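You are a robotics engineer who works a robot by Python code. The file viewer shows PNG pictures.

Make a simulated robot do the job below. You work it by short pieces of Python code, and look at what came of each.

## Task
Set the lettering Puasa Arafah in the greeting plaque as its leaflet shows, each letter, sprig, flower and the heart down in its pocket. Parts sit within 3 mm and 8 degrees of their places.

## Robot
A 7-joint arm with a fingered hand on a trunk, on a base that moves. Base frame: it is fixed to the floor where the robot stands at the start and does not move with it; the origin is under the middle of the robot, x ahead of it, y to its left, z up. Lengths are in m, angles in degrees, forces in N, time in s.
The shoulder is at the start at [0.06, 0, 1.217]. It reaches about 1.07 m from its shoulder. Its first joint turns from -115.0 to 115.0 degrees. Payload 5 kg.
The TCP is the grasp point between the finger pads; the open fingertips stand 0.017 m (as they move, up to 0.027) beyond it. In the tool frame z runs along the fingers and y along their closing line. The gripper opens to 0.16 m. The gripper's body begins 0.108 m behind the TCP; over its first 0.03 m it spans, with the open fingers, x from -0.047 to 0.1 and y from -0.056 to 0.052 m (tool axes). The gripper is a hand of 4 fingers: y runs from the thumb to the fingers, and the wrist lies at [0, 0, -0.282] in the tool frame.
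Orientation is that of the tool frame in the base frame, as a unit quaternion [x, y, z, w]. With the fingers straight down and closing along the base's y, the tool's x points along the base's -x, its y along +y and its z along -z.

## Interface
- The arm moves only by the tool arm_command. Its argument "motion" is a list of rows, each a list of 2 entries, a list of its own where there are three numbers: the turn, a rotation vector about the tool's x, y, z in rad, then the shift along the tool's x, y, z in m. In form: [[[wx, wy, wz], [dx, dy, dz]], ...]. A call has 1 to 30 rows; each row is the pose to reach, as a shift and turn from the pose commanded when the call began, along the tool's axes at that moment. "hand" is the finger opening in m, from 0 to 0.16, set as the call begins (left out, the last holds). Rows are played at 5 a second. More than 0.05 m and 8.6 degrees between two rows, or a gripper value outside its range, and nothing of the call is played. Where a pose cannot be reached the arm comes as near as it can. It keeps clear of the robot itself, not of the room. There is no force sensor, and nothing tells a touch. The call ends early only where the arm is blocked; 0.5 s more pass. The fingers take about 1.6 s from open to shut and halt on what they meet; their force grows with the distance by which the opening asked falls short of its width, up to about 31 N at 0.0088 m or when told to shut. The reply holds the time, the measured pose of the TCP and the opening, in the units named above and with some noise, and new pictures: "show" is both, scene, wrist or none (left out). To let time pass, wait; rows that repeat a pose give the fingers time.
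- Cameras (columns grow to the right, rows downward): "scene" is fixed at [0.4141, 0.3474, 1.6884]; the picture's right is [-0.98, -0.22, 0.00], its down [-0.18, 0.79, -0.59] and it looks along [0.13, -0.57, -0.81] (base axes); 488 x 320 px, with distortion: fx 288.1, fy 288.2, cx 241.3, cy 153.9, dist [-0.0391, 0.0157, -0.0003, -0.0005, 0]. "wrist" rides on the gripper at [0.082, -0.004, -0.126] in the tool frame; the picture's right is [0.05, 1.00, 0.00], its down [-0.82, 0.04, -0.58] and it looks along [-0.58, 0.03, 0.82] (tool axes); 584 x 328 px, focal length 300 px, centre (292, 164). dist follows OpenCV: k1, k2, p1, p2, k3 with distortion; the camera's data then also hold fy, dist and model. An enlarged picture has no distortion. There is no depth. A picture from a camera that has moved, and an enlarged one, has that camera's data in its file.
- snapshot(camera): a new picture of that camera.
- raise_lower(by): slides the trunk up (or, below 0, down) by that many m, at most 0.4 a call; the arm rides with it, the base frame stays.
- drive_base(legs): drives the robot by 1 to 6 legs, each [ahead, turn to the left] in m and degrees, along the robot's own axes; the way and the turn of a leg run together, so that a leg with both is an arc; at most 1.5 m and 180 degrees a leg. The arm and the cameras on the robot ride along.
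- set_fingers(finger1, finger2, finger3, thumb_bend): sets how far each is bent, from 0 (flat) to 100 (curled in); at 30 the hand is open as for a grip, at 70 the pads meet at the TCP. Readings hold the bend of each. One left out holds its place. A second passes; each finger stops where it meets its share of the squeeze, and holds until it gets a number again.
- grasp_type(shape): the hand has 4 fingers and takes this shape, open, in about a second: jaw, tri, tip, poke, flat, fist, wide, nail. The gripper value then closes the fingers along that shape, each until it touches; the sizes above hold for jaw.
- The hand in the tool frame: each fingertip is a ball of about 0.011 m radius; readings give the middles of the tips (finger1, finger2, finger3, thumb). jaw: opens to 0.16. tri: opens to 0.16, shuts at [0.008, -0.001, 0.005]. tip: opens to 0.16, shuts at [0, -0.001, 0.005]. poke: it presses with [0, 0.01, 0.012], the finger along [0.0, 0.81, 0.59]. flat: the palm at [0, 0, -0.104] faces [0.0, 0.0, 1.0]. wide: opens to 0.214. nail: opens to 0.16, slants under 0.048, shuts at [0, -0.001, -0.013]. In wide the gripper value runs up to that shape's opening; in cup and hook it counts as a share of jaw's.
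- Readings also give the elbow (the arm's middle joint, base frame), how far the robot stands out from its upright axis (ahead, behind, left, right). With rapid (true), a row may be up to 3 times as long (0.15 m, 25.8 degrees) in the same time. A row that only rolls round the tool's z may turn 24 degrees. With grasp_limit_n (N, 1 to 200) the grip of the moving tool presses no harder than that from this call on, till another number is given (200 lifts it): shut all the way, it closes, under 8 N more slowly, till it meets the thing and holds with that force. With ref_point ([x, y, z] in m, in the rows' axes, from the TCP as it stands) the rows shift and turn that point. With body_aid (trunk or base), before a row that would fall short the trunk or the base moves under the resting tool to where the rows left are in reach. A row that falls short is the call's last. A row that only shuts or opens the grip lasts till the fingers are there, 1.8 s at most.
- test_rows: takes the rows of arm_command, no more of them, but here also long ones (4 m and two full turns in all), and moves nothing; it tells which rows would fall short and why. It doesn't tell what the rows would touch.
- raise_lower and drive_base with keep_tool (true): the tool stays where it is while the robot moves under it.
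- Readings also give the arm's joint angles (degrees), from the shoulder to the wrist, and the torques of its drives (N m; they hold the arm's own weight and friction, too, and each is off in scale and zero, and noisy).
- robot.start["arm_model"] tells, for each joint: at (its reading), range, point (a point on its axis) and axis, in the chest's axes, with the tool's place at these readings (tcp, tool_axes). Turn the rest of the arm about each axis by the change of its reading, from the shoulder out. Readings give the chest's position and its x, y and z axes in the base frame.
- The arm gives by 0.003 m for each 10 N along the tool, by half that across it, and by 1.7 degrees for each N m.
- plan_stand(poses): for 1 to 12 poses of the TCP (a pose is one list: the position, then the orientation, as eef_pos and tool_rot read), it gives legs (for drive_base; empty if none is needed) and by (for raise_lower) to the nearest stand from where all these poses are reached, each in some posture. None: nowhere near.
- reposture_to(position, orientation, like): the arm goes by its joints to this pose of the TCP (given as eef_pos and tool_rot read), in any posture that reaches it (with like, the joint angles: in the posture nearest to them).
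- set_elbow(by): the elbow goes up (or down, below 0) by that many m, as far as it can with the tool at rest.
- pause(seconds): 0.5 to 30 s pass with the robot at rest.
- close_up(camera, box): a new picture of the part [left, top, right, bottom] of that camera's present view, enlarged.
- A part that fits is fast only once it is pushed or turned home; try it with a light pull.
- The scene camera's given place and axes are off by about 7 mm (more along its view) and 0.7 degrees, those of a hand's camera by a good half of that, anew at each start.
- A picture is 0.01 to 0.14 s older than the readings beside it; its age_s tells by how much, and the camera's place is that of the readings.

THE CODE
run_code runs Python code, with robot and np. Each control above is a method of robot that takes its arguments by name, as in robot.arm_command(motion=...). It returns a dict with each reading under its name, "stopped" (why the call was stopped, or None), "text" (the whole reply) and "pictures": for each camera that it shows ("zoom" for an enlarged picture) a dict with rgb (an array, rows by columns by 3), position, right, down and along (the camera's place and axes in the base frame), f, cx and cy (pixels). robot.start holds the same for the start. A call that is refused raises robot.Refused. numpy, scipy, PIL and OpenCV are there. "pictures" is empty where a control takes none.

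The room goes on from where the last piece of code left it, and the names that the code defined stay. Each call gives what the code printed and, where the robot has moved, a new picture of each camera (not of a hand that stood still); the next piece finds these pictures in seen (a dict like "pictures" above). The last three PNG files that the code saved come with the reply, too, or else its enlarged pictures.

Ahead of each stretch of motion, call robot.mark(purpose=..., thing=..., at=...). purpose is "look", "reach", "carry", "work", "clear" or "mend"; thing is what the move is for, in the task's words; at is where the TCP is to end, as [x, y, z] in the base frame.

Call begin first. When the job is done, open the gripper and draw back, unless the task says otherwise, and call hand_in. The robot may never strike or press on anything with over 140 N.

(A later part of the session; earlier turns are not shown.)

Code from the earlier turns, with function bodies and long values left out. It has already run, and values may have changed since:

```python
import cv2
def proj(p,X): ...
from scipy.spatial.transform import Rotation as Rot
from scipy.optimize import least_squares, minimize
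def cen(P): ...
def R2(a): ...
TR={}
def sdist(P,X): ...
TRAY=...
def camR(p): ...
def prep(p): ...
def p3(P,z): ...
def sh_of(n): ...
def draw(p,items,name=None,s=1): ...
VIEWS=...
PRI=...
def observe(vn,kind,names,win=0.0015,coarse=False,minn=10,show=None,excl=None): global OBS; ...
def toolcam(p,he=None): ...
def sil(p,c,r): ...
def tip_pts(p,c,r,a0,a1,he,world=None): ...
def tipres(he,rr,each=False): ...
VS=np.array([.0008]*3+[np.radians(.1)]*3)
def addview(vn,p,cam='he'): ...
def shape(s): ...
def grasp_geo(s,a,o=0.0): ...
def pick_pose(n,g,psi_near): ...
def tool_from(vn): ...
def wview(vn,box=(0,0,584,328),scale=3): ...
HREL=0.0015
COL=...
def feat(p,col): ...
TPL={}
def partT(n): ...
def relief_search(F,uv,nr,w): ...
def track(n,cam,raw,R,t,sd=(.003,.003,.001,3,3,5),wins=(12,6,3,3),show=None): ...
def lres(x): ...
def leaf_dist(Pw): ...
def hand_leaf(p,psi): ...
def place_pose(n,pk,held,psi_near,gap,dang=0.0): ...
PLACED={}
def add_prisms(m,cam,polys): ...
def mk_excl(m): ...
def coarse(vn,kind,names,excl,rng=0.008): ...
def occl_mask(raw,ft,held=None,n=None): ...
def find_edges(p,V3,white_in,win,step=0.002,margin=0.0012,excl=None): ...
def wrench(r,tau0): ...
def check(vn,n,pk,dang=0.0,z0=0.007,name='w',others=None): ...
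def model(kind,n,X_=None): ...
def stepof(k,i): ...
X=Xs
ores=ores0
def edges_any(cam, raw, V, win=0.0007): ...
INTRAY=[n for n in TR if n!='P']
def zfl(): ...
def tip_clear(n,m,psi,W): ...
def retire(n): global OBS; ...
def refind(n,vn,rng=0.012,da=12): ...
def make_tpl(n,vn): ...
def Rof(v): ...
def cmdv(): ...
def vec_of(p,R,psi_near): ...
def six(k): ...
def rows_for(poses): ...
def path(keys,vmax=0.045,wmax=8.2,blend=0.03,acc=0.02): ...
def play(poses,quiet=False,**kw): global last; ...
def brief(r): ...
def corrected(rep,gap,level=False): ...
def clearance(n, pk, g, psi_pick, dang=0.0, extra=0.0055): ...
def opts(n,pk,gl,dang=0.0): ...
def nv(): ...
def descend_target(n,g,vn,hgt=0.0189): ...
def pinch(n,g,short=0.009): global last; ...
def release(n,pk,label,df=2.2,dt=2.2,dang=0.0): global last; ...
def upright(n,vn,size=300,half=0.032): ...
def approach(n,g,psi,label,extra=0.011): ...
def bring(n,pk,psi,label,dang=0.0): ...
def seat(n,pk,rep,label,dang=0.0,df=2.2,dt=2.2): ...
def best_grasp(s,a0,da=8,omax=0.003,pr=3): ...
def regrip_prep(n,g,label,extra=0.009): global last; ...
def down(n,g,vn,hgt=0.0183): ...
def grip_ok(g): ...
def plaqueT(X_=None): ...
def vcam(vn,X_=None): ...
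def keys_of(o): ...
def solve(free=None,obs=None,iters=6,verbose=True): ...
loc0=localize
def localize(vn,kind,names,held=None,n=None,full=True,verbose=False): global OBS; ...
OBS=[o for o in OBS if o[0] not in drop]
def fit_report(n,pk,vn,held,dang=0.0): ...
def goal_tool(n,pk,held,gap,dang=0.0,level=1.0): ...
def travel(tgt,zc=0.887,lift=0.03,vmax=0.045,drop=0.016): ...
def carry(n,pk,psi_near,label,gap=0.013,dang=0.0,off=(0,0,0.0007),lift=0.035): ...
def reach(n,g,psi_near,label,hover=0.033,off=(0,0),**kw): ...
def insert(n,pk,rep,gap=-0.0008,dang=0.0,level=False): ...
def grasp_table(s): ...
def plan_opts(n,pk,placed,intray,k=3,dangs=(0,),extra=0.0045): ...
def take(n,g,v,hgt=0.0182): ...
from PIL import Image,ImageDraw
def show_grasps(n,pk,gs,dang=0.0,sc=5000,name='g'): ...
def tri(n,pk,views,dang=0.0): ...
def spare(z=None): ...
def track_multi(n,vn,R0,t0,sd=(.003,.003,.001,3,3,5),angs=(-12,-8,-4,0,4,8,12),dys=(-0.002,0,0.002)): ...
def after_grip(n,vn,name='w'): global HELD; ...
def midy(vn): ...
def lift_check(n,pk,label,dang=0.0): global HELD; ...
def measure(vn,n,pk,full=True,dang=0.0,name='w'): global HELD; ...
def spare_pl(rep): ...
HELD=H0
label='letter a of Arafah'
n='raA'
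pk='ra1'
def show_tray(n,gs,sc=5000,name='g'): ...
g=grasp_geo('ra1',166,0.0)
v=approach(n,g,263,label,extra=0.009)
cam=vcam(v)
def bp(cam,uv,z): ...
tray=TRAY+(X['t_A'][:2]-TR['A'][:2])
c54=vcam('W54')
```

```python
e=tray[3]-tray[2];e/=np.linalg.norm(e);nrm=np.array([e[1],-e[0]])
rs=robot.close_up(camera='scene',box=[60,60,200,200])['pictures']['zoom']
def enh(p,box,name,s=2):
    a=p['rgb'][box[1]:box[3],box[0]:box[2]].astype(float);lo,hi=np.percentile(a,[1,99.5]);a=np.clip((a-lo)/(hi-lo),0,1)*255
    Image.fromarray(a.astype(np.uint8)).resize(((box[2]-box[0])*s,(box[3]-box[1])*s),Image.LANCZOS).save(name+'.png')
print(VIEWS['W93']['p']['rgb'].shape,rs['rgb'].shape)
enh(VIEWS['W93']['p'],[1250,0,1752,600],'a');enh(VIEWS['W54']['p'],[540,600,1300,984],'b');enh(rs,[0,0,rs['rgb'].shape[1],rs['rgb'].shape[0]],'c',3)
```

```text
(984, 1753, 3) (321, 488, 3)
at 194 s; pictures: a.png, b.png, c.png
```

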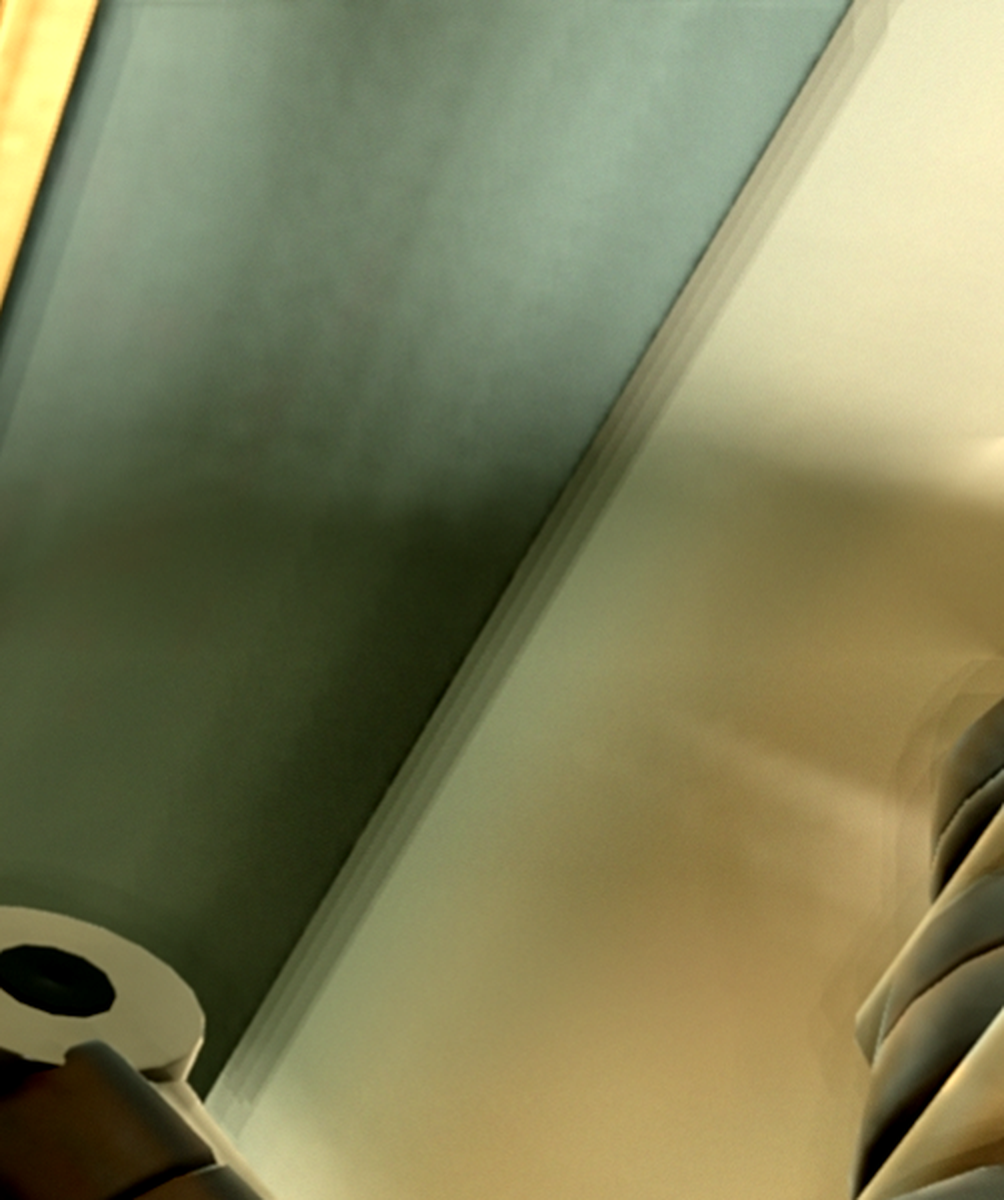

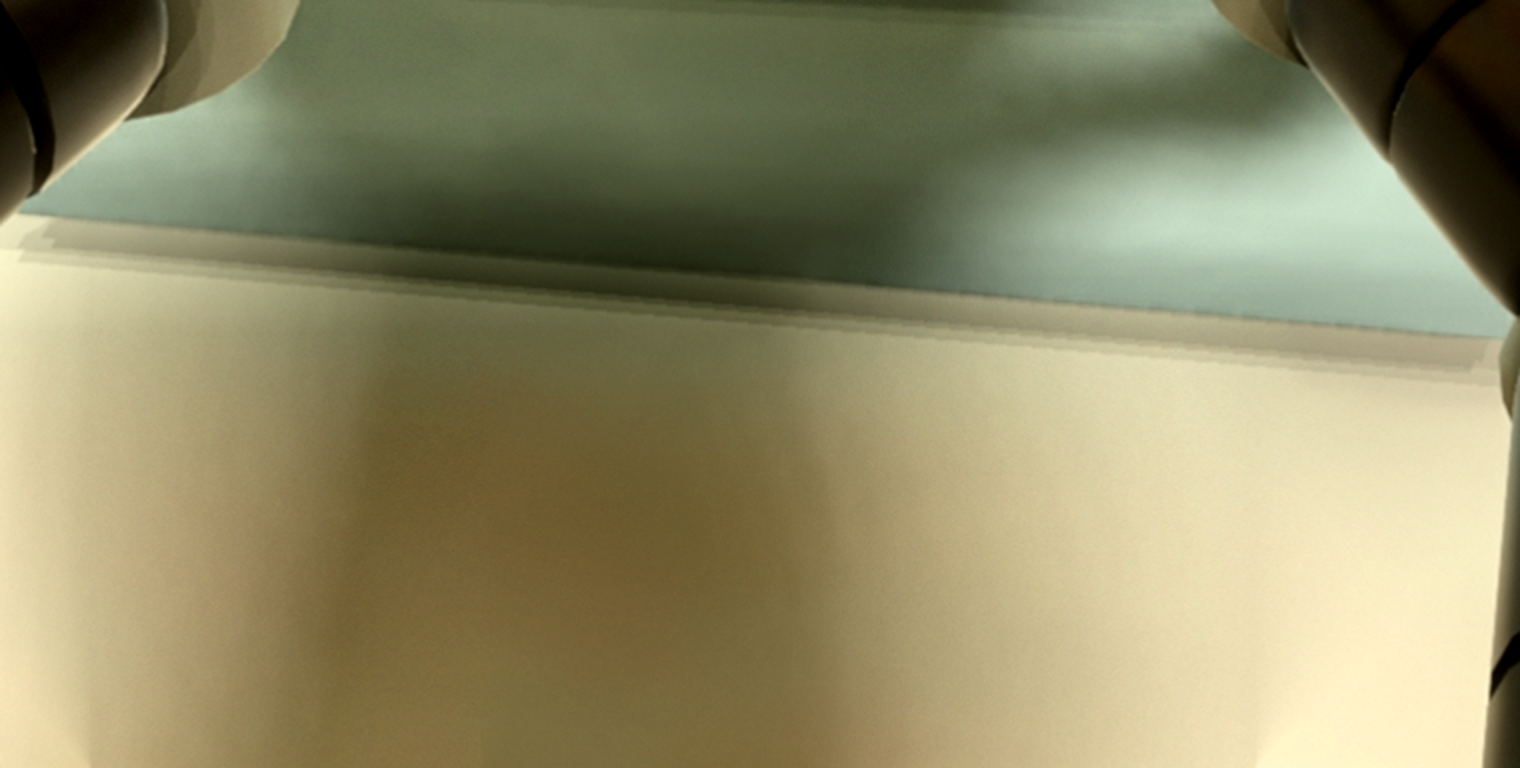

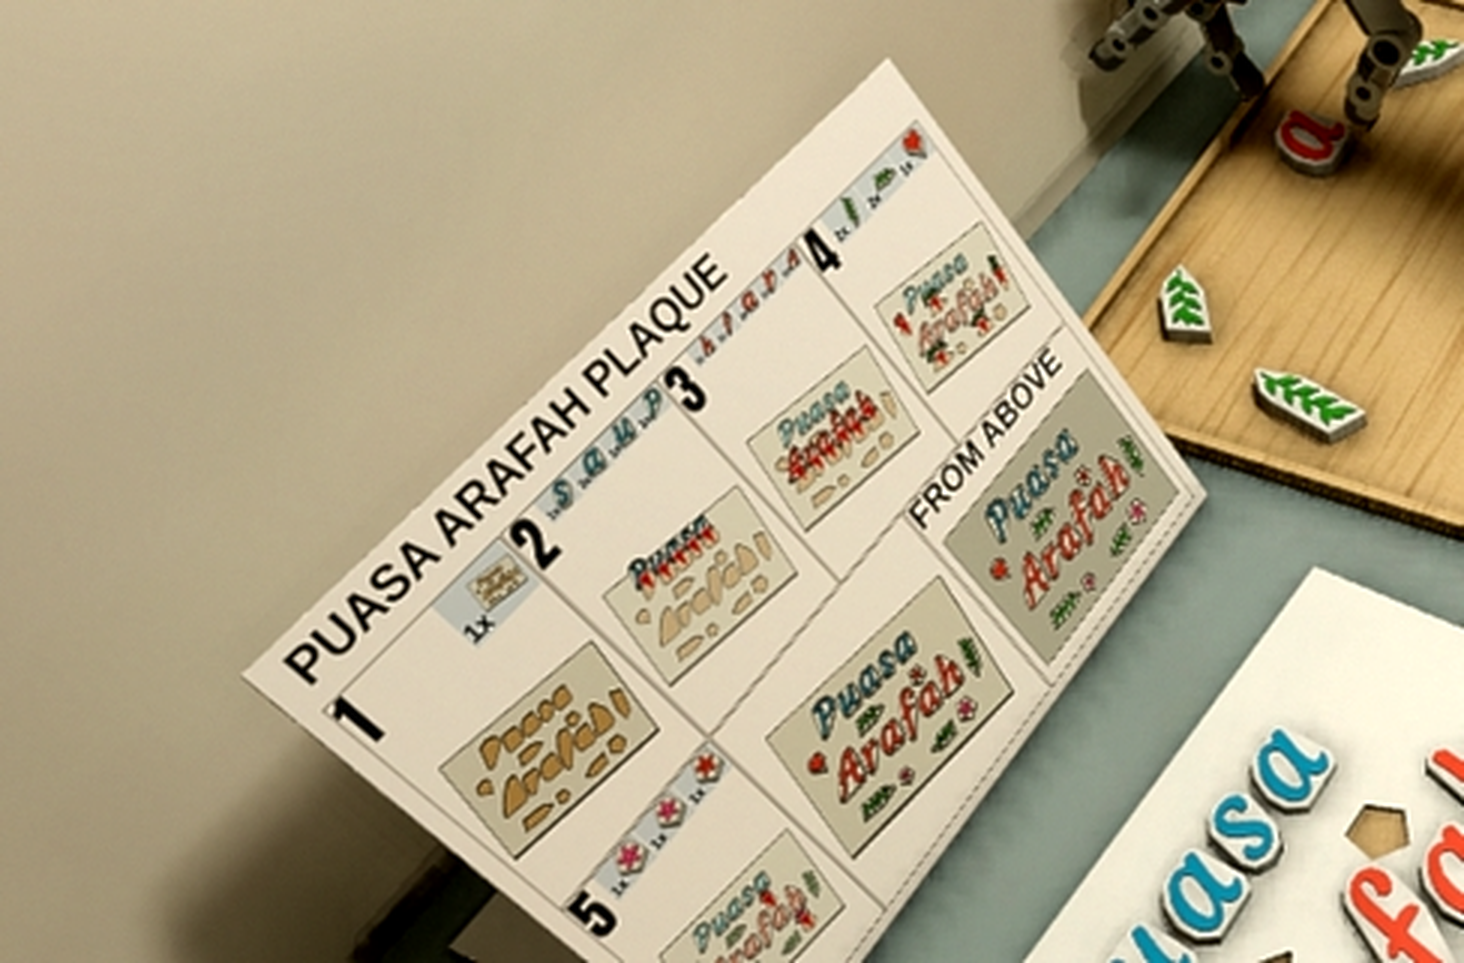

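```python
if take(n,g,v):
    print(lift_check(n,pk,label),HELD[1])
```

```text
shift [ -1.5  -1.  -33.9] -0.22 nearest sB 65.8 mm, rim -1.4 mm
t 195.3 stop None err [ 0.8 -0.9 -1.3] psi 262.9 bend [2.0, 56.0, 1.0, 56.0] q [ 21  78  22  43 -45  73 -28] tau2 -29.26
W94 coarse [-0.8  1. ] 0.36 n 137 mad 0.44 v [ 0.5  0.6 -1.1] [-0.05  0.01 -0.03]
tool-floor 17.2 aim in tool [1.7 0.2] tips [-0.0004, 0.0394, 0.0061] [0.0003, -0.0409, 0.004]
t 195.8 stop None err [ 1.1 -0.1 -1.7] psi 262.8 bend [2.0, 56.0, 1.0, 56.0] q [ 21  78  22  43 -45  73 -28] tau2 -28.61
W95 coarse [-0.2  1.6] 0.37 n 136 mad 0.44 v [ 0.   0.8 -0.3] [-0.1  -0.01 -0.08]
tool-floor 18.4
t 197.0 stop None err [ 1.  -0.  -1.7] psi 262.8 bend [0.0, 58.0, 0.0, 60.0] q [ 21  78  22  43 -45  73 -28] tau2 -28.37
N 60.5 [0.0005, 0.0352, 0.0072] [0.0001, -0.0328, 0.0034] centres-w 19.9
d [ 0.    0.   -0.01] mm rot [0.   0.01 0.01]  n 327/334 mad 0.13 sd [0.09 0.02 0.15 0.15 0.18 0.1 ] [1.8 1.5 5.7]
moved in pinch [ 0.   1.5 -0.7] [ 1.3 -0.  -0.1] seen 0.98
t 198.1 stop None err [-0.5  1.3 -1.4] psi 262.8 bend [0.0, 57.0, 0.0, 60.0] q [ 21  77  22  44 -45  74 -28] tau2 -28.01
[[0.0299, 0.1258, -0.0171], [0.0005, 0.0352, 0.0072], [-0.0299, 0.1259, -0.0164], [-0.0007, -0.0317, 0.0036]]
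d [ 0. -0. -0.] mm rot [-0.  0.  0.]  n 333/334 mad 0.16 sd [0.09 0.02 0.14 0.15 0.18 0.1 ] [1.7 2.6 5.9]
moved in lift [-0.1  1.1  0.2] [ 0.7 -0.1  0. ]
True [0.0017 0.0026 0.0059]
at 198 s; pictures: scene, wrist, w.png
```

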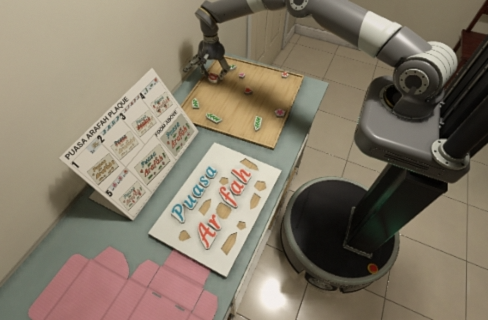

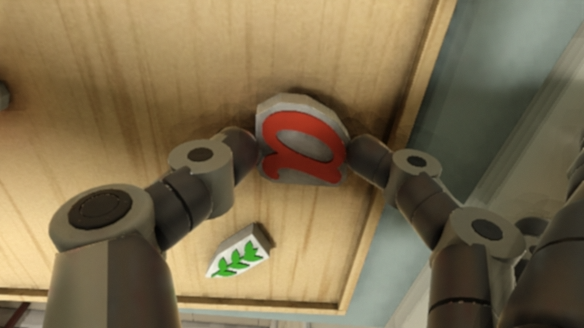

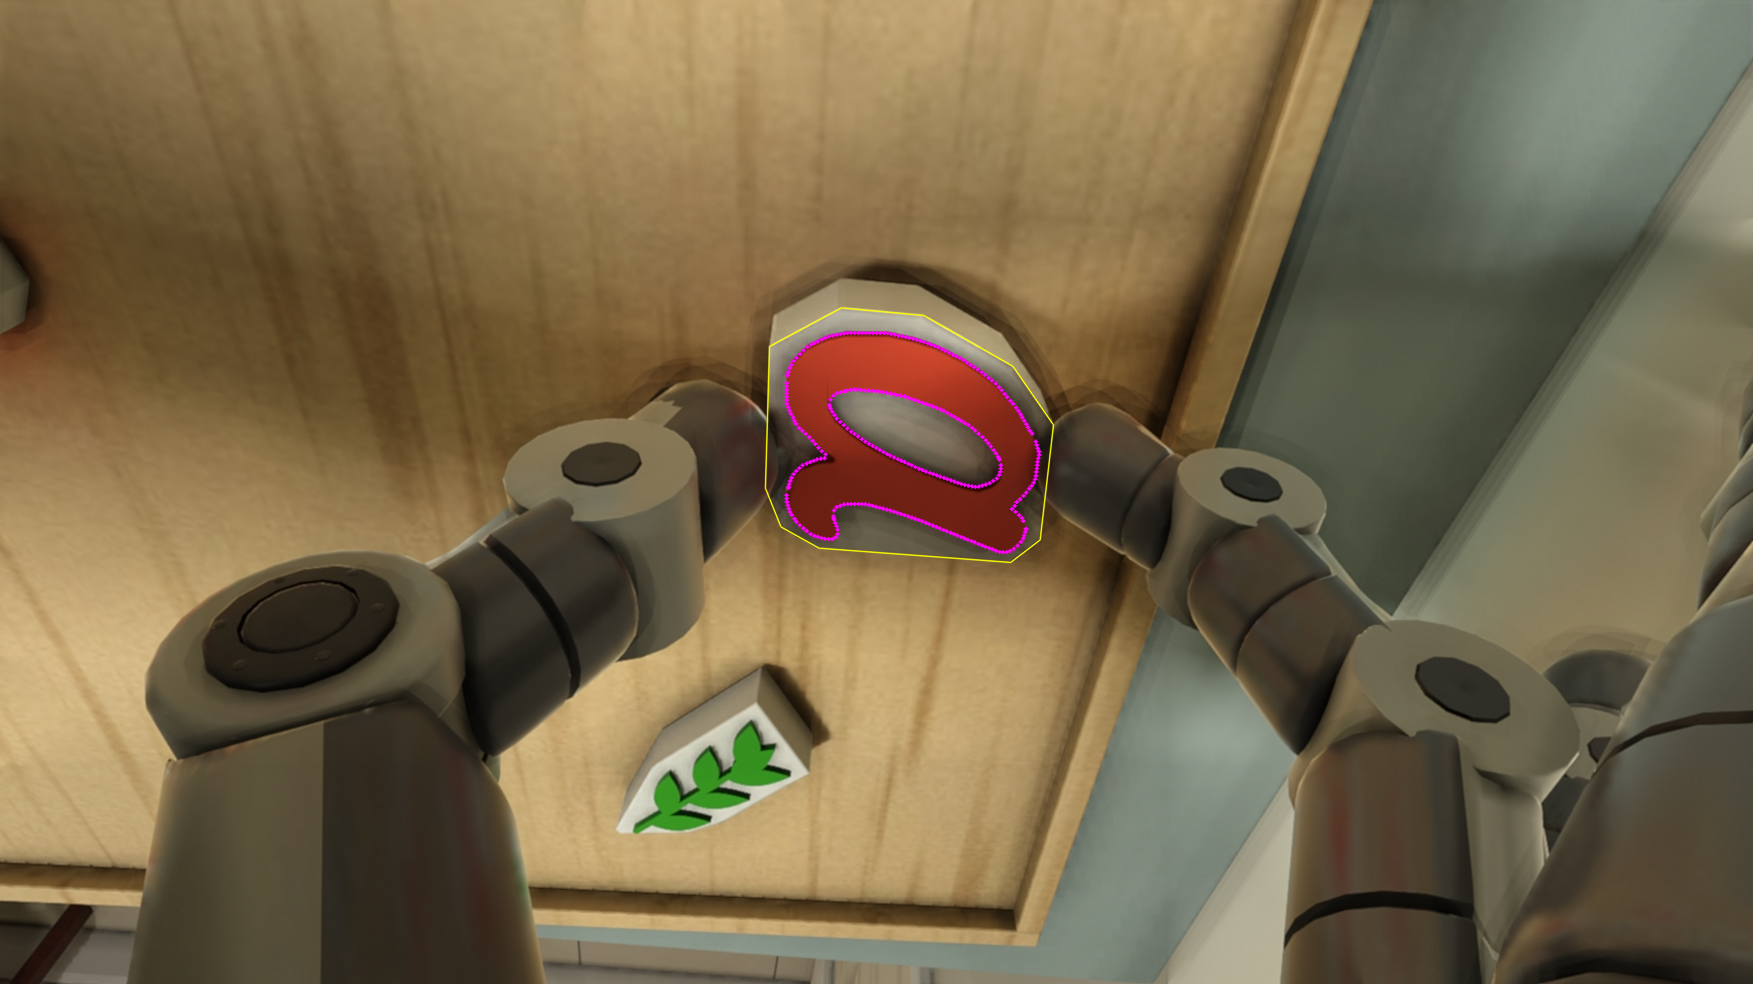

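```python
rep=bring(n,pk,256,label);spare_pl(rep)
```

```text
to [  0.5514  -0.0339   0.8476 255.1874  -1.859    0.2711] 18 rows, bow 0.04, leaflet 17.2 mm, every row is in reach
t 202.1 stop None err [ 0.5  0.9 -1. ] psi 255.4 bend [0.0, 57.0, 0.0, 60.0] q [-30  51  21  99 -42  39  63] tau2 -22.2
d [-0.  0.  0.] mm rot [-0. -0. -0.]  n 334/334 mad 0.28 sd [0.09 0.02 0.14 0.16 0.19 0.1 ] [1.8 2.9 6. ]
W98 coarse [0.4 0.4] 0.39 n 339 mad 0.15 v [-0.4  0.5  0.7] [-0.03  0.09 -0.08]
held d [-0.01 -0.    0.01] mm rot [-0.    0.   -0.01]  n 334/334 mad 0.28 sd [0.09 0.02 0.14 0.16 0.19 0.1 ] [1.8 2.9 6. ]
raA: off [ 0.49 -1.27] mm, turn 0.20, gap 13.09..13.36, margin -0.76, tilt [0.2 0.2] | tips above [13.8 12.8] | tool-cmd [ 0.25 -1.14 -0.4 ] 0.26
finger 1 bend 0.0 over plaque at seat 29.3 [(-0.0108, 'u'), (0.0211, 'P')]
finger 3 bend 0.0 over plaque at seat 28.4 [(-0.0101, 'ba1'), (0.0185, 's')]
at 202 s; pictures: scene, wrist, w.png
```

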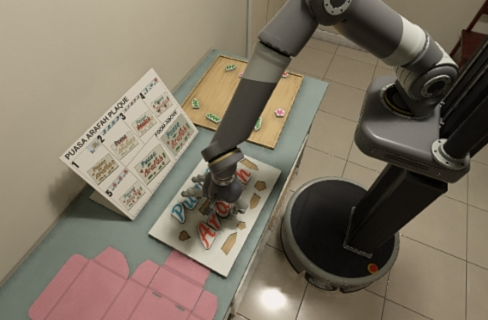

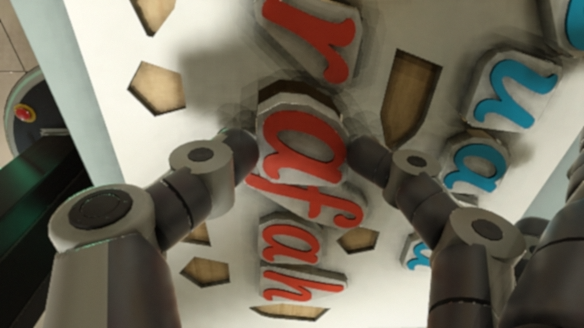

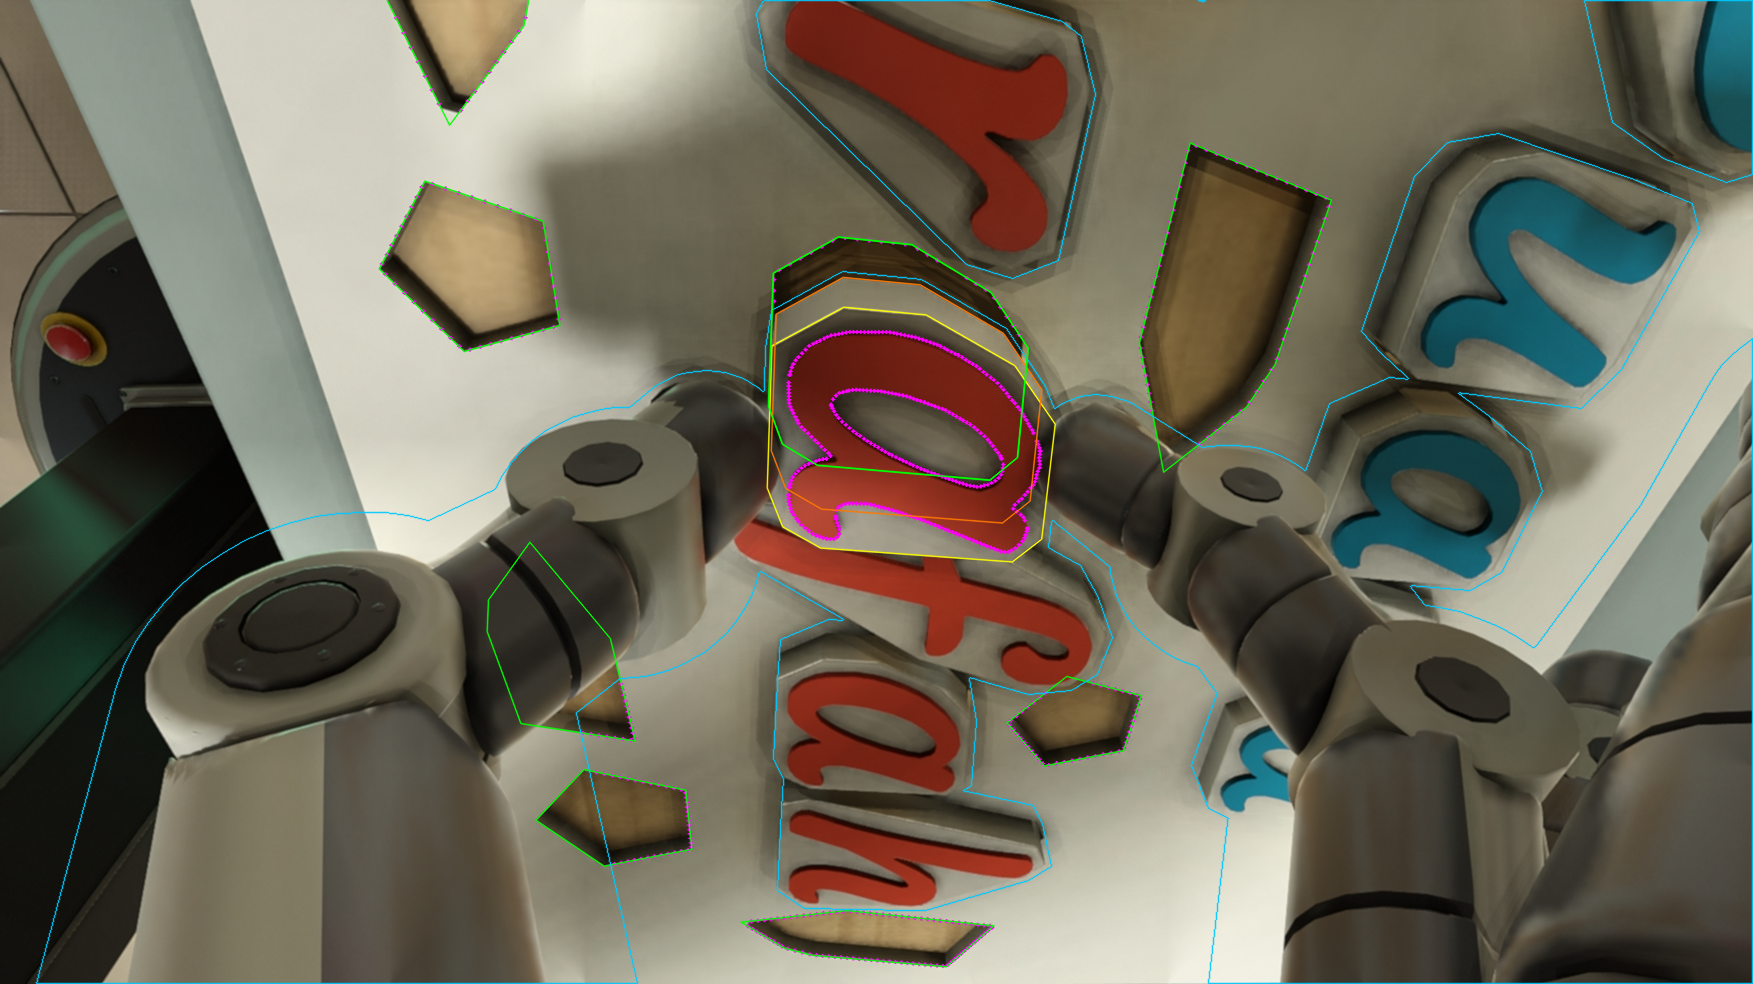

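```python
ok,rep=seat(n,pk,rep,label)
```

```text
t 203.4 stop None err [ 0.1  1.3 -0.3] psi 254.9 bend [0.0, 57.0, 0.0, 60.0] q [-30  53  20  98 -42  38  64] tau2 -21.03
d [ 0. -0. -0.] mm rot [0.   0.01 0.  ]  n 334/334 mad 0.25 sd [0.08 0.02 0.14 0.15 0.18 0.1 ] [1.8 2.9 6. ]
W99 coarse [-0.8  0.4] 0.37 n 265 mad 0.17 v [0.8 0.4 0.8] [0.04 0.03 0.04]
held d [-0. -0.  0.] mm rot [ 0. -0. -0.]  n 334/334 mad 0.25 sd [0.08 0.02 0.13 0.15 0.18 0.1 ] [1.8 2.9 6. ]
raA: off [-0.19  0.51] mm, turn -0.28, gap 0.05..0.48, margin -0.02, tilt [0.5 0.1] | tips above [ 0.8 -0.2] | tool-cmd [ 0.1  -0.55 -0.42] -0.01
t 204.7 stop None err [-1.   1.2  0.3] psi 255.0 bend [0.0, 55.0, 0.0, 60.0] q [-30  53  20  98 -42  38  64] tau2 -21.2
[0.0005, 0.0352, 0.0072] [0.0003, -0.0308, 0.0039] -> [-0.0002, 0.0395, 0.0065] [0.0005, -0.0341, 0.0039]
W100 coarse [-0.2 -0.2] 0.36 n 265 mad 0.15 v [ 0.3 -0.3 -1.5] [ 0.07  0.03 -0.04]
check raA top above plaque 7.7..7.9 mm off [-0.25  0.36] d [-0.25  0.36  0.77] mm rot [-0.22 -0.    0.27]  n 334/334 mad 0.22 sd [0.02 0.08 0.14 0.19 0.16 0.1 ]
DOWN
at 205 s; pictures: scene, wrist, w.png
```

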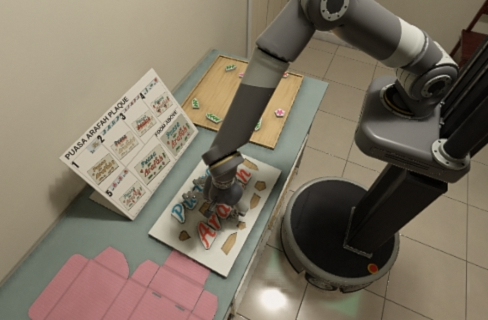

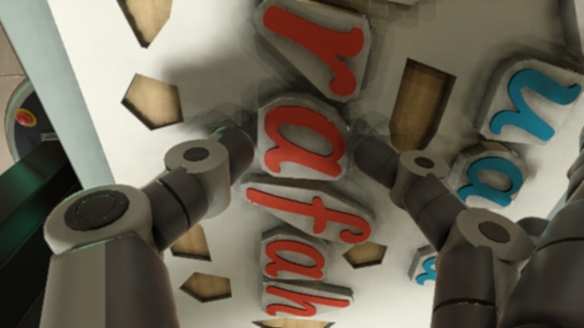

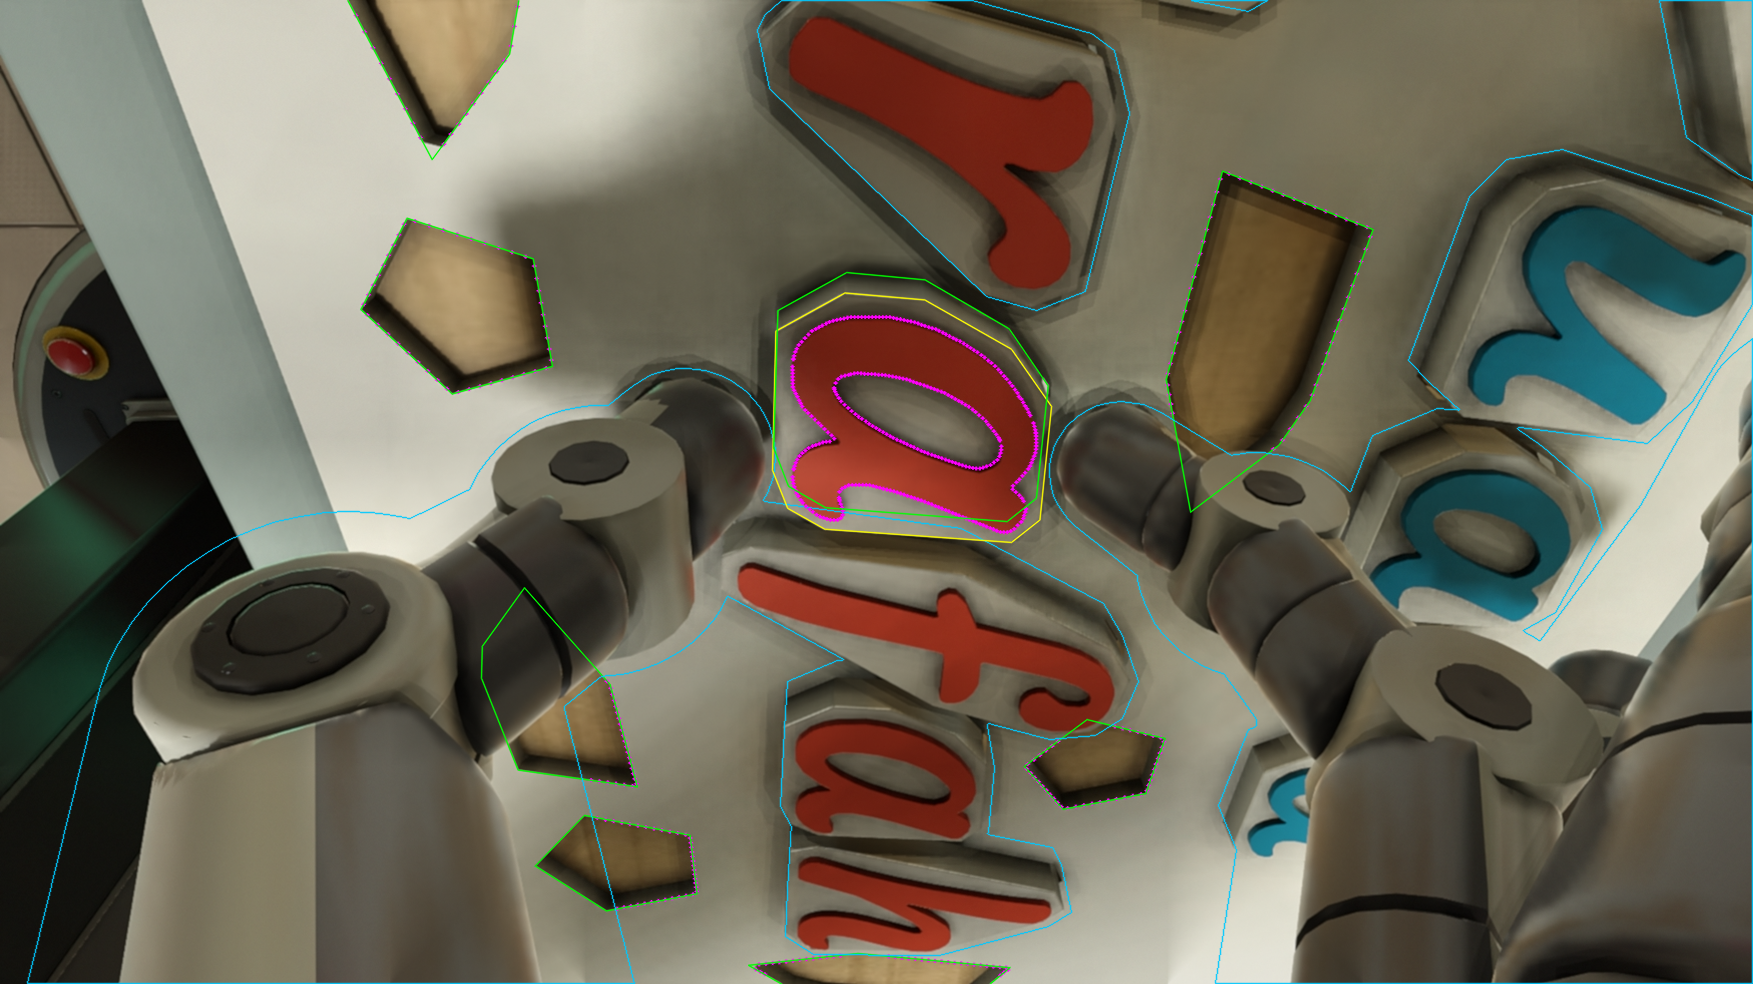

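```python
REL={'P':17,'ba2':29,'ba1':36,'u':42,'s':53,'r':62,'A':69,'h':76,'f':85,'ra2':92,'ra1':100};DANG={};LM={};LMT={}
def lm_pose(x):return Rot.from_rotvec(x[3:6]).as_matrix(),x[:3]
def lm_obs(vn,pk,x,w,ex,cam=None):
    n=PLACED[pk];raw=VIEWS[vn]['p'];cam=cam or vcam(vn);A,N=LMT[pk];R,t=lm_pose(x);H,W=raw['rgb'].shape[:2]
    if ((t-cam['position'])@cam['along'])<0.05:return None
    away=((cam['position']-(A@R.T+t))*(N@R.T)).sum(1)<0;B=A.copy();B[:,2]=np.where(away,HREL,0)
    P_=(B*[1+x[6],1+x[6],1])@R.T+t;uv=proj(cam,P_);k=(uv[:,0]>15)&(uv[:,0]<W-15)&(uv[:,1]>15)&(uv[:,1]<H-15)&~ex(uv)
    if k.sum()<30:return None
    B=B[k];P_=P_[k];uv=uv[k];Nk=N[k]
    tg=proj(cam,P_+np.cross(Nk,[0,0,1.])@R.T*1e-4)-uv;tg/=np.linalg.norm(tg,axis=1,keepdims=True)
    nr=np.stack([-tg[:,1],tg[:,0]],-1);nr*=np.sign(((proj(cam,P_+Nk@R.T*1e-4)-uv)*nr).sum(1))[:,None]
    d,ok=relief_search(feat(raw,COL[n]),uv,nr,w)
    if ok.sum()<25:return None
    return dict(vn=vn,pk=pk,B=B[ok],m=(uv+nr*d[:,None])[ok],nr=nr[ok],fr=ok.mean())
def lm_res(o,x,cam):
    R,t=lm_pose(x);return ((proj(cam,(o['B']*[1+x[6],1+x[6],1])@R.T+t)-o['m'])*o['nr']).sum(1)
def rob(e):return np.sign(e)*np.sqrt(2*np.log1p(e*e/2))
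EXC={}
def view_ex(vn,held=None,n=None):
    if vn not in EXC or held is not None:
        m=occl_mask(VIEWS[vn]['p'],VIEWS[vn]['r']['fingertips'],held,n)
        if held is None and int(vn[1:]) not in REL.values():cv2.ellipse(m,(890,420),(260,280),0,0,360,1,-1)
        EXC[vn]=mk_excl(cv2.dilate(m,np.ones((9,9),np.uint8)))
    return EXC[vn]
def fit_lm(pk,views=None,quiet=False):
    n=PLACED[pk];LMT[pk]=TPL[n];k=X['k_'+pk];x0=np.r_[k[:2],X['zp'][0]+0.008,0,0,np.radians((k[2]+DANG.get(pk,0)+180)%360-180),0];x=x0.copy()
    views=views or [vn for vn in VIEWS if vn[0]=='W' and VIEWS[vn].get('pl') and int(vn[1:])>=REL[pk] and vn not in BADV]
    sd=np.array([.002,.002,.002,.03,.03,.05,.01]);cams={vn:vcam(vn) for vn in views}
    for w in(8,4,3):
        ob=[o for o in(lm_obs(vn,pk,x,w,view_ex(vn),cams[vn]) for vn in views) if o and o['fr']>(0.3 if w==8 else 0.6)]
        s=least_squares(lambda y:np.r_[np.concatenate([rob(lm_res(o,x0+y*sd,cams[o['vn']])/0.8)*0.4 for o in ob]),y],(x-x0)/sd);x=x0+s.x*sd
    R,t=lm_pose(x);S=shape(sh_of(n));h=((p3(S,0)@R.T+t)[:,2]-X['zp'][0])*1e3;LM[pk]=x
    c=R@np.r_[cen(S),0]+t;goal=R2(k[2]+DANG.get(pk,0))@cen(S)+k[:2]
    if not quiet:print('%-5s views %2d top %.1f..%.1f off %s turn %.2f scale %.4f mad %s'%(pk,len(ob),h.min(),h.max(),np.round((c[:2]-goal)*1e3,2),(np.degrees(np.arctan2(R[1,0],R[0,0])-x0[5])+180)%360-180,x[6],np.round(np.median([np.median(np.abs(lm_res(o,x,cams[o['vn']]))) for o in ob]),2)))
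BADV=set('W%d'%i for i in range(0,17))
for pk_ in PLACED:fit_lm(pk_)
```

```text
P     views 14 top 8.3..8.8 off [0.15 0.02] turn -0.36 scale 0.0038 mad 0.56
ba2   views 22 top 8.3..8.7 off [-1.05  0.59] turn 0.45 scale 0.0040 mad 0.58
ba1   views 15 top 8.3..8.8 off [-1.04 -0.19] turn -0.01 scale -0.0025 mad 0.53
u     views 15 top 8.4..8.6 off [-0.32  0.72] turn -0.26 scale -0.0032 mad 0.5
s     views 11 top 8.4..8.6 off [ 0.39 -0.25] turn -0.87 scale -0.0036 mad 0.52
r     views 10 top 8.3..8.5 off [-0.45  0.42] turn 0.31 scale 0.0055 mad 0.59
A     views  4 top 8.1..8.3 off [-0.46 -0.41] turn -0.13 scale 0.0029 mad 0.43
h     views  7 top 8.3..8.4 off [-0.33  0.29] turn -0.56 scale -0.0053 mad 0.4
f     views  7 top 8.2..8.6 off [-0.55 -0.22] turn 0.12 scale -0.0015 mad 0.33
ra2   views  4 top 8.3..8.4 off [-0.54  0.21] turn 0.40 scale -0.0037 mad 0.21
ra1   views  1 top 7.7..7.9 off [-0.24  0.39] turn 0.26 scale -0.0003 mad 0.22
at 205 s; pictures: none, as the robot has not moved
```

```python
def pnp(vn,ex,pock=True,skip=(),wins=(16,8,4,3),sig=VS*[3,3,2,2,2,2],x0=None):
    key='v_'+vn;x=X[key].copy() if x0 is None else x0.copy()
    po=[o for o in OBS if o[0]==vn] if pock else []
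    for w in wins:
        X[key]=x;cam=vcam(vn);ob=[o for o in(lm_obs(vn,k,LM[k],w,ex,cam) for k in LM if k not in skip) if o and o['fr']>(0.25 if w>6 else 0.55)]
        def res(y):
            X[key]=y*sig;cam=vcam(vn)
            return np.concatenate([y]+[rob(lm_res(o,LM[o['pk']],cam)/0.8)*0.28 for o in ob]+[rob(ores(o,X,cam))*0.55 for o in po])
        s=least_squares(res,x/sig);x=s.x*sig
    X[key]=x;cam=vcam(vn);C=np.sqrt(np.diag(np.linalg.inv(s.jac.T@s.jac)))*sig
    return ob,C,[(o['pk'],len(o['m']),round(float(np.median(np.abs(lm_res(o,LM[o['pk']],cam)))),2)) for o in ob]
for vn in('W100','W99','W98','W92','W85','W84','W76','W69','W61'):
    sv=X['v_'+vn].copy();p0=tool_from(vn)
    ob,C,inf=pnp(vn,view_ex(vn),pock=False,x0=np.zeros(6),skip=[k for k in LM if REL[k]>=int(vn[1:])]);p1=tool_from(vn);X['v_'+vn]=sv
    print(vn,'tool diff',np.round((p1[0]-p0[0])*1e3,2),round(p1[1]-p0[1],2),'sd',np.round(C[:3]*1e3,2),inf)
```

```text
W100 tool diff [ 0.05 -0.11 -0.06] -0.03 sd [0.14 0.12 0.08] [('ba1', 227, 0.42), ('u', 281, 0.66), ('r', 213, 0.56), ('h', 399, 0.5), ('f', 375, 0.33), ('ra2', 331, 0.19)]
W99 tool diff [ 0.03 -0.11 -0.07] -0.03 sd [0.17 0.16 0.1 ] [('ba1', 240, 0.4), ('u', 284, 0.63), ('r', 127, 0.49), ('h', 399, 0.51), ('f', 132, 0.21), ('ra2', 331, 0.18)]
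W98 tool diff [ 0.05 -0.13 -0.09] -0.04 sd [0.2  0.19 0.1 ] [('P', 28, 0.56), ('ba1', 245, 0.34), ('u', 290, 0.58), ('r', 133, 0.53), ('h', 405, 0.56), ('f', 57, 0.27), ('ra2', 274, 0.26)]
W92 tool diff [0.02 0.01 0.06] -0.03 sd [0.14 0.17 0.09] [('ba2', 256, 0.35), ('ba1', 71, 0.61), ('s', 219, 0.36), ('h', 415, 0.18), ('f', 386, 0.52)]
W85 tool diff [-0.    0.01  0.05] 0.03 sd [0.24 0.37 0.14] [('ba2', 282, 0.43), ('ba1', 99, 0.41), ('u', 52, 0.37), ('s', 219, 0.36), ('r', 152, 0.24), ('A', 81, 0.2)]
W84 tool diff [-0.    0.01  0.01] 0.02 sd [0.24 0.37 0.14] [('ba2', 282, 0.4), ('ba1', 75, 0.35), ('u', 44, 0.34), ('s', 220, 0.3), ('r', 153, 0.23), ('A', 81, 0.17)]
W76 tool diff [0.04 0.18 0.16] -0.09 sd [0.41 0.55 0.51] [('ba2', 227, 0.49)]
W69 tool diff [-0.01  0.04  0.09] 0.04 sd [0.45 0.41 0.2 ] [('P', 37, 0.38), ('r', 216, 0.37)]
W61 tool diff [-0.16  0.27 -0.12] 0.03 sd [0.54 0.45 0.45] [('ba2', 179, 0.51), ('ba1', 278, 0.36), ('u', 290, 0.26), ('s', 215, 0.44)]
at 205 s; pictures: none, as the robot has not moved
```

```python
def coarse_lm(vn,ex,rng=0.006):
    raw=VIEWS[vn]['p'];cam=vcam(vn);H,W=raw['rgb'].shape[:2];g=np.arange(-rng,rng+1e-9,0.0006);D=np.array([[a,b,0] for a in g for b in g]);sc=np.zeros(len(D));cnt=0
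    for pk in LM:
        A,N=LMT[pk];R,t=lm_pose(LM[pk]);F=feat(raw,COL[PLACED[pk]])
        if (t-cam['position'])@cam['along']<0.05:continue
        uv=proj(cam,A@R.T+t);k=(uv[:,0]>40)&(uv[:,0]<W-40)&(uv[:,1]>40)&(uv[:,1]<H-40)&~ex(uv)
        if k.sum()<30:continue
        def sm(P_):
            u=np.round(proj(cam,(P_[k][::3]@R.T+t)[None]+D[:,None])).astype(int);return np.clip(F[np.clip(u[...,1],0,H-1),np.clip(u[...,0],0,W-1)],0,1)
        s=sm(A-N*0.0008)-sm(A+N*0.0008);sc+=s.sum(1);cnt+=s.shape[1]
    if cnt<40:return None,0
    d=D[sc.argmax()];X['v_'+vn][:3]+=camR(raw).T@(-d);return d,sc.max()/cnt
def localize(vn,kind,names,held=None,n=None,full=True,verbose=False):
    global OBS
    if kind!='pock':
        it=loc0(vn,kind,names,held,n,full,verbose)
    else:
        VIEWS[vn]['pl']=True;raw=VIEWS[vn]['p'];ex=view_ex(vn,held,n) if held is not None else mk_excl(occl_mask(raw,VIEWS[vn]['r']['fingertips']))
        X['v_'+vn]=np.zeros(6);d,sc=coarse_lm(vn,ex)
        if d is None or sc<0.4:
            print('few letters',sc);X['v_'+vn]=np.zeros(6);it=loc0(vn,kind,names,held,n,full,verbose)
        else:
            OBS=[o for o in OBS if o[0]!=vn];pnp(vn,ex,pock=False,wins=(8,4))
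            m=occl_mask(raw,VIEWS[vn]['r']['fingertips'],held,n);add_prisms(m,vcam(vn),[model('pock',k)+[0,0,0.007] for k in PLACED]);ex2=mk_excl(m)
            for win in(0.0012,0.0007):
                observe(vn,kind,names,win=win,minn=6,excl=ex2);ob,C,inf=pnp(vn,ex,wins=(3,))
            if full:
                PRI['v_'+vn]=(X['v_'+vn].copy(),np.maximum(C*0.7,VS*0.08));solve(iters=3,verbose=False);ob,C,inf=pnp(vn,ex,wins=(3,))
            po=[o for o in OBS if o[0]==vn];p=vcam(vn)
            print(vn,'coarse',np.round(d[:2]*1e3,1),round(sc,2),'letters',inf,'pockets',[(o[2],len(o[3]),round(float(np.median(np.abs(ores(o,X)))),2)) for o in po],'sd',np.round(C[:3]*1e3,2))
            it=[('pts',o['m'][::2],(0,255,255)) for o in ob]
            for o in po:it+=[('pts',o[4],(255,0,255)),('poly',proj(p,model(o[1],o[2])),(0,255,0))]
    if not full:OBS=[o for o in OBS if o[0]!=vn]
    return it
fit_lm('ra1');LM['ra1_']=LM.pop('ra1');del LM['ra1_']
e=TRAY[3]-TRAY[2];e/=np.linalg.norm(e);TRAY[2]+=np.array([e[1],-e[0]])*0.004;TRAY[3]+=np.array([e[1],-e[0]])*0.004
for a_,b_ in(('lA','L1'),('lA','L2'),('lB','L1'),('lB','L2'),('sA','S1'),('sA','S2'),('sB','S1'),('sB','S2'),('heart','heart')):
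    plan_opts(a_,b_,list(PLACED),list(INTRAY),5)
```

```text
ra1   views  1 top 7.7..7.9 off [-0.24  0.39] turn 0.26 scale -0.0003 mad 0.22
  lA->L1 sc 12.5 a  66 o  0.0 dang    0 w 73.5 n -12  -7 worst 13 | tray 11.3 plaque f 29.7 t 44.5 | psi 425 -> 337 leaf 66 264
  lA->L1 sc 12.5 a  66 o  0.0 dang    0 w 73.5 n -12  -7 worst 13 | tray  8.7 plaque f 46.2 t 27.9 | psi 245 -> 157 leaf 49 256
  lA->L1 sc 18.7 a 160 o  0.0 dang    0 w 26.8 n  -0   0 worst  0 | tray -4.1 plaque f 13.6 t 59.1 | psi 339 -> 251 leaf -18 183
  lA->L1 sc 28.0 a 146 o  0.0 dang    0 w 28.3 n  14  14 worst 14 | tray -2.5 plaque f 14.1 t 58.5 | psi 325 -> 237 leaf -42 182
  lA->L1 sc 30.6 a 160 o  0.0 dang    0 w 26.8 n  -0   0 worst  0 | tray -8.0 plaque f 59.1 t 10.6 | psi 159 -> 431 leaf 23 236
  lA->L2 sc 12.5 a  66 o  0.0 dang    0 w 73.5 n -12  -7 worst 13 | tray 11.3 plaque f 40.1 t 23.4 | psi 425 -> 241 leaf 66 120
  lA->L2 sc 12.5 a  66 o  0.0 dang    0 w 73.5 n -12  -7 worst 13 | tray  8.7 plaque f 24.1 t 39.6 | psi 245 -> 421 leaf 49 179
  lA->L2 sc 40.3 a 160 o  0.0 dang    0 w 26.8 n  -0   0 worst  0 | tray -4.1 plaque f 45.1 t -3.2 | psi 339 -> 155 leaf -18 196
  lA->L2 sc 43.2 a 160 o  0.0 dang    0 w 26.8 n  -0   0 worst  0 | tray -8.0 plaque f -0.2 t 45.1 | psi 159 -> 335 leaf 23 187
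  lA->L2 sc 46.3 a 146 o  0.0 dang    0 w 28.3 n  14  14 worst 14 | tray -2.5 plaque f 44.3 t -2.1 | psi 325 -> 141 leaf -42 202
  lB->L1 sc  0.5 a 160 o  0.0 dang    0 w 26.8 n  -0   0 worst  0 | tray 49.3 plaque f 59.1 t 10.6 | psi 272 -> 431 leaf 103 236
  lB->L1 sc  0.5 a 160 o  0.0 dang    0 w 26.8 n  -0   0 worst  0 | tray 53.2 plaque f 13.6 t 59.1 | psi  92 -> 251 leaf 162 183
  lB->L1 sc 12.5 a  66 o  0.0 dang    0 w 73.5 n -12  -7 worst 13 | tray 10.7 plaque f 29.7 t 44.5 | psi 178 -> 337 leaf 180 264
  lB->L1 sc 12.5 a  66 o  0.0 dang    0 w 73.5 n -12  -7 worst 13 | tray 14.7 plaque f 46.2 t 27.9 | psi 358 -> 157 leaf 183 256
  lB->L1 sc 14.5 a 174 o  0.0 dang    0 w 28.3 n -14 -14 worst 14 | tray 48.2 plaque f 59.8 t 10.1 | psi 286 -> 445 leaf 104 236
  lB->L2 sc 12.5 a  66 o  0.0 dang    0 w 73.5 n -12  -7 worst 13 | tray 10.7 plaque f 40.1 t 23.4 | psi 178 -> 241 leaf 180 120
  lB->L2 sc 12.5 a  66 o  0.0 dang    0 w 73.5 n -12  -7 worst 13 | tray 14.7 plaque f 24.1 t 39.6 | psi 358 -> 421 leaf 183 179
  lB->L2 sc 13.1 a 160 o  0.0 dang    0 w 26.8 n  -0   0 worst  0 | tray 49.3 plaque f -0.2 t 45.1 | psi 272 -> 335 leaf 103 187
  lB->L2 sc 22.1 a 160 o  0.0 dang    0 w 26.8 n  -0   0 worst  0 | tray 53.2 plaque f 45.1 t -3.2 | psi  92 -> 155 leaf 162 196
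  lB->L2 sc 24.3 a 146 o  0.0 dang    0 w 28.3 n  14  14 worst 14 | tray 47.9 plaque f  0.7 t 44.2 | psi 258 -> 321 leaf 116 161
  sA->S1 sc 12.0 a  70 o  0.0 dang    0 w 59.7 n -12  -6 worst 12 | tray 10.0 plaque f 17.5 t 10.5 | psi 380 -> 341 leaf -33 142
  sA->S1 sc 12.0 a  70 o  0.0 dang    0 w 59.7 n -12  -6 worst 12 | tray 13.0 plaque f 13.3 t 14.8 | psi 200 -> 161 leaf 38 145
  sA->S1 sc 16.1 a 164 o  0.0 dang    0 w 26.5 n   0   1 worst  1 | tray 13.6 plaque f -1.1 t  3.0 | psi 294 -> 255 leaf 42 65
  sA->S1 sc 25.1 a 164 o  0.0 dang    0 w 26.5 n   0   1 worst  1 | tray  9.9 plaque f  5.6 t -4.1 | psi 114 -> 435 leaf 60 120
  sA->S1 sc 29.4 a 150 o  0.0 dang    0 w 28.1 n  14  15 worst 15 | tray  9.7 plaque f -0.8 t  0.6 | psi 280 -> 241 leaf 22 63
  sA->S2 sc  0.9 a 164 o  0.0 dang    0 w 26.5 n   0   1 worst  1 | tray  9.9 plaque f 19.8 t 65.1 | psi 114 -> 259 leaf 60 194
  sA->S2 sc  0.9 a 164 o  0.0 dang    0 w 26.5 n   0   1 worst  1 | tray 13.6 plaque f 65.1 t 16.8 | psi 294 -> 439 leaf 42 245
  sA->S2 sc 12.0 a  70 o  0.0 dang    0 w 59.7 n -12  -6 worst 12 | tray 10.0 plaque f 42.9 t 28.3 | psi 380 -> 165 leaf -33 263
  sA->S2 sc 12.0 a  70 o  0.0 dang    0 w 59.7 n -12  -6 worst 12 | tray 13.0 plaque f 29.7 t 41.7 | psi 200 -> 345 leaf 38 284
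  sA->S2 sc 13.7 a 178 o  0.0 dang    0 w 27.8 n -14 -13 worst 14 | tray 14.4 plaque f 20.4 t 64.4 | psi 128 -> 273 leaf 68 191
  sB->S1 sc 12.0 a  70 o  0.0 dang    0 w 59.7 n -12  -6 worst 12 | tray 27.1 plaque f 17.5 t 10.5 | psi 302 -> 341 leaf 296 142
  sB->S1 sc 12.0 a  70 o  0.0 dang    0 w 59.7 n -12  -6 worst 12 | tray 30.4 plaque f 13.3 t 14.8 | psi 122 -> 161 leaf 336 145
  sB->S1 sc 16.1 a 164 o  0.0 dang    0 w 26.5 n   0   1 worst  1 | tray 21.6 plaque f -1.1 t  3.0 | psi 216 -> 255 leaf 308 65
  sB->S1 sc 25.1 a 164 o  0.0 dang    0 w 26.5 n   0   1 worst  1 | tray 25.2 plaque f  5.6 t -4.1 | psi 396 -> 435 leaf 283 120
  sB->S1 sc 29.4 a 150 o  0.0 dang    0 w 28.1 n  14  15 worst 15 | tray 26.8 plaque f -0.8 t  0.6 | psi 202 -> 241 leaf 318 63
  sB->S2 sc  0.9 a 164 o  0.0 dang    0 w 26.5 n   0   1 worst  1 | tray 25.2 plaque f 19.8 t 65.1 | psi 396 -> 259 leaf 283 194
  sB->S2 sc  0.9 a 164 o  0.0 dang    0 w 26.5 n   0   1 worst  1 | tray 21.6 plaque f 65.1 t 16.8 | psi 216 -> 439 leaf 308 245
  sB->S2 sc 12.0 a  70 o  0.0 dang    0 w 59.7 n -12  -6 worst 12 | tray 27.1 plaque f 42.9 t 28.3 | psi 302 -> 165 leaf 296 263
  sB->S2 sc 12.0 a  70 o  0.0 dang    0 w 59.7 n -12  -6 worst 12 | tray 30.4 plaque f 29.7 t 41.7 | psi 122 -> 345 leaf 336 284
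  sB->S2 sc 13.7 a 178 o  0.0 dang    0 w 27.8 n -14 -13 worst 14 | tray 21.8 plaque f 20.4 t 64.4 | psi 410 -> 273 leaf 306 191
  heart->heart sc  0.9 a  92 o  0.0 dang    0 w 32.2 n   0  -1 worst  1 | tray 53.1 plaque f 48.3 t  6.8 | psi 364 -> 361 leaf 172 161
  heart->heart sc  0.9 a  92 o  0.0 dang    0 w 32.2 n   0  -1 worst  1 | tray 56.7 plaque f  9.5 t 47.6 | psi 184 -> 181 leaf 228 116
  heart->heart sc  4.0 a   0 o  0.0 dang    0 w 36.5 n   1  -1 worst  6 | tray 76.5 plaque f 26.6 t  5.9 | psi 272 -> 269 leaf 216 58
  heart->heart sc  4.0 a   0 o  0.0 dang    0 w 36.5 n   1  -1 worst  6 | tray 74.2 plaque f  8.7 t 25.3 | psi  92 -> 449 leaf 253 116
  heart->heart sc  6.3 a  46 o  0.0 dang    0 w 30.6 n  -4   6 worst  6 | tray 76.4 plaque f 45.5 t  9.4 | psi 318 -> 315 leaf 159 111
at 205 s; pictures: none, as the robot has not moved
```

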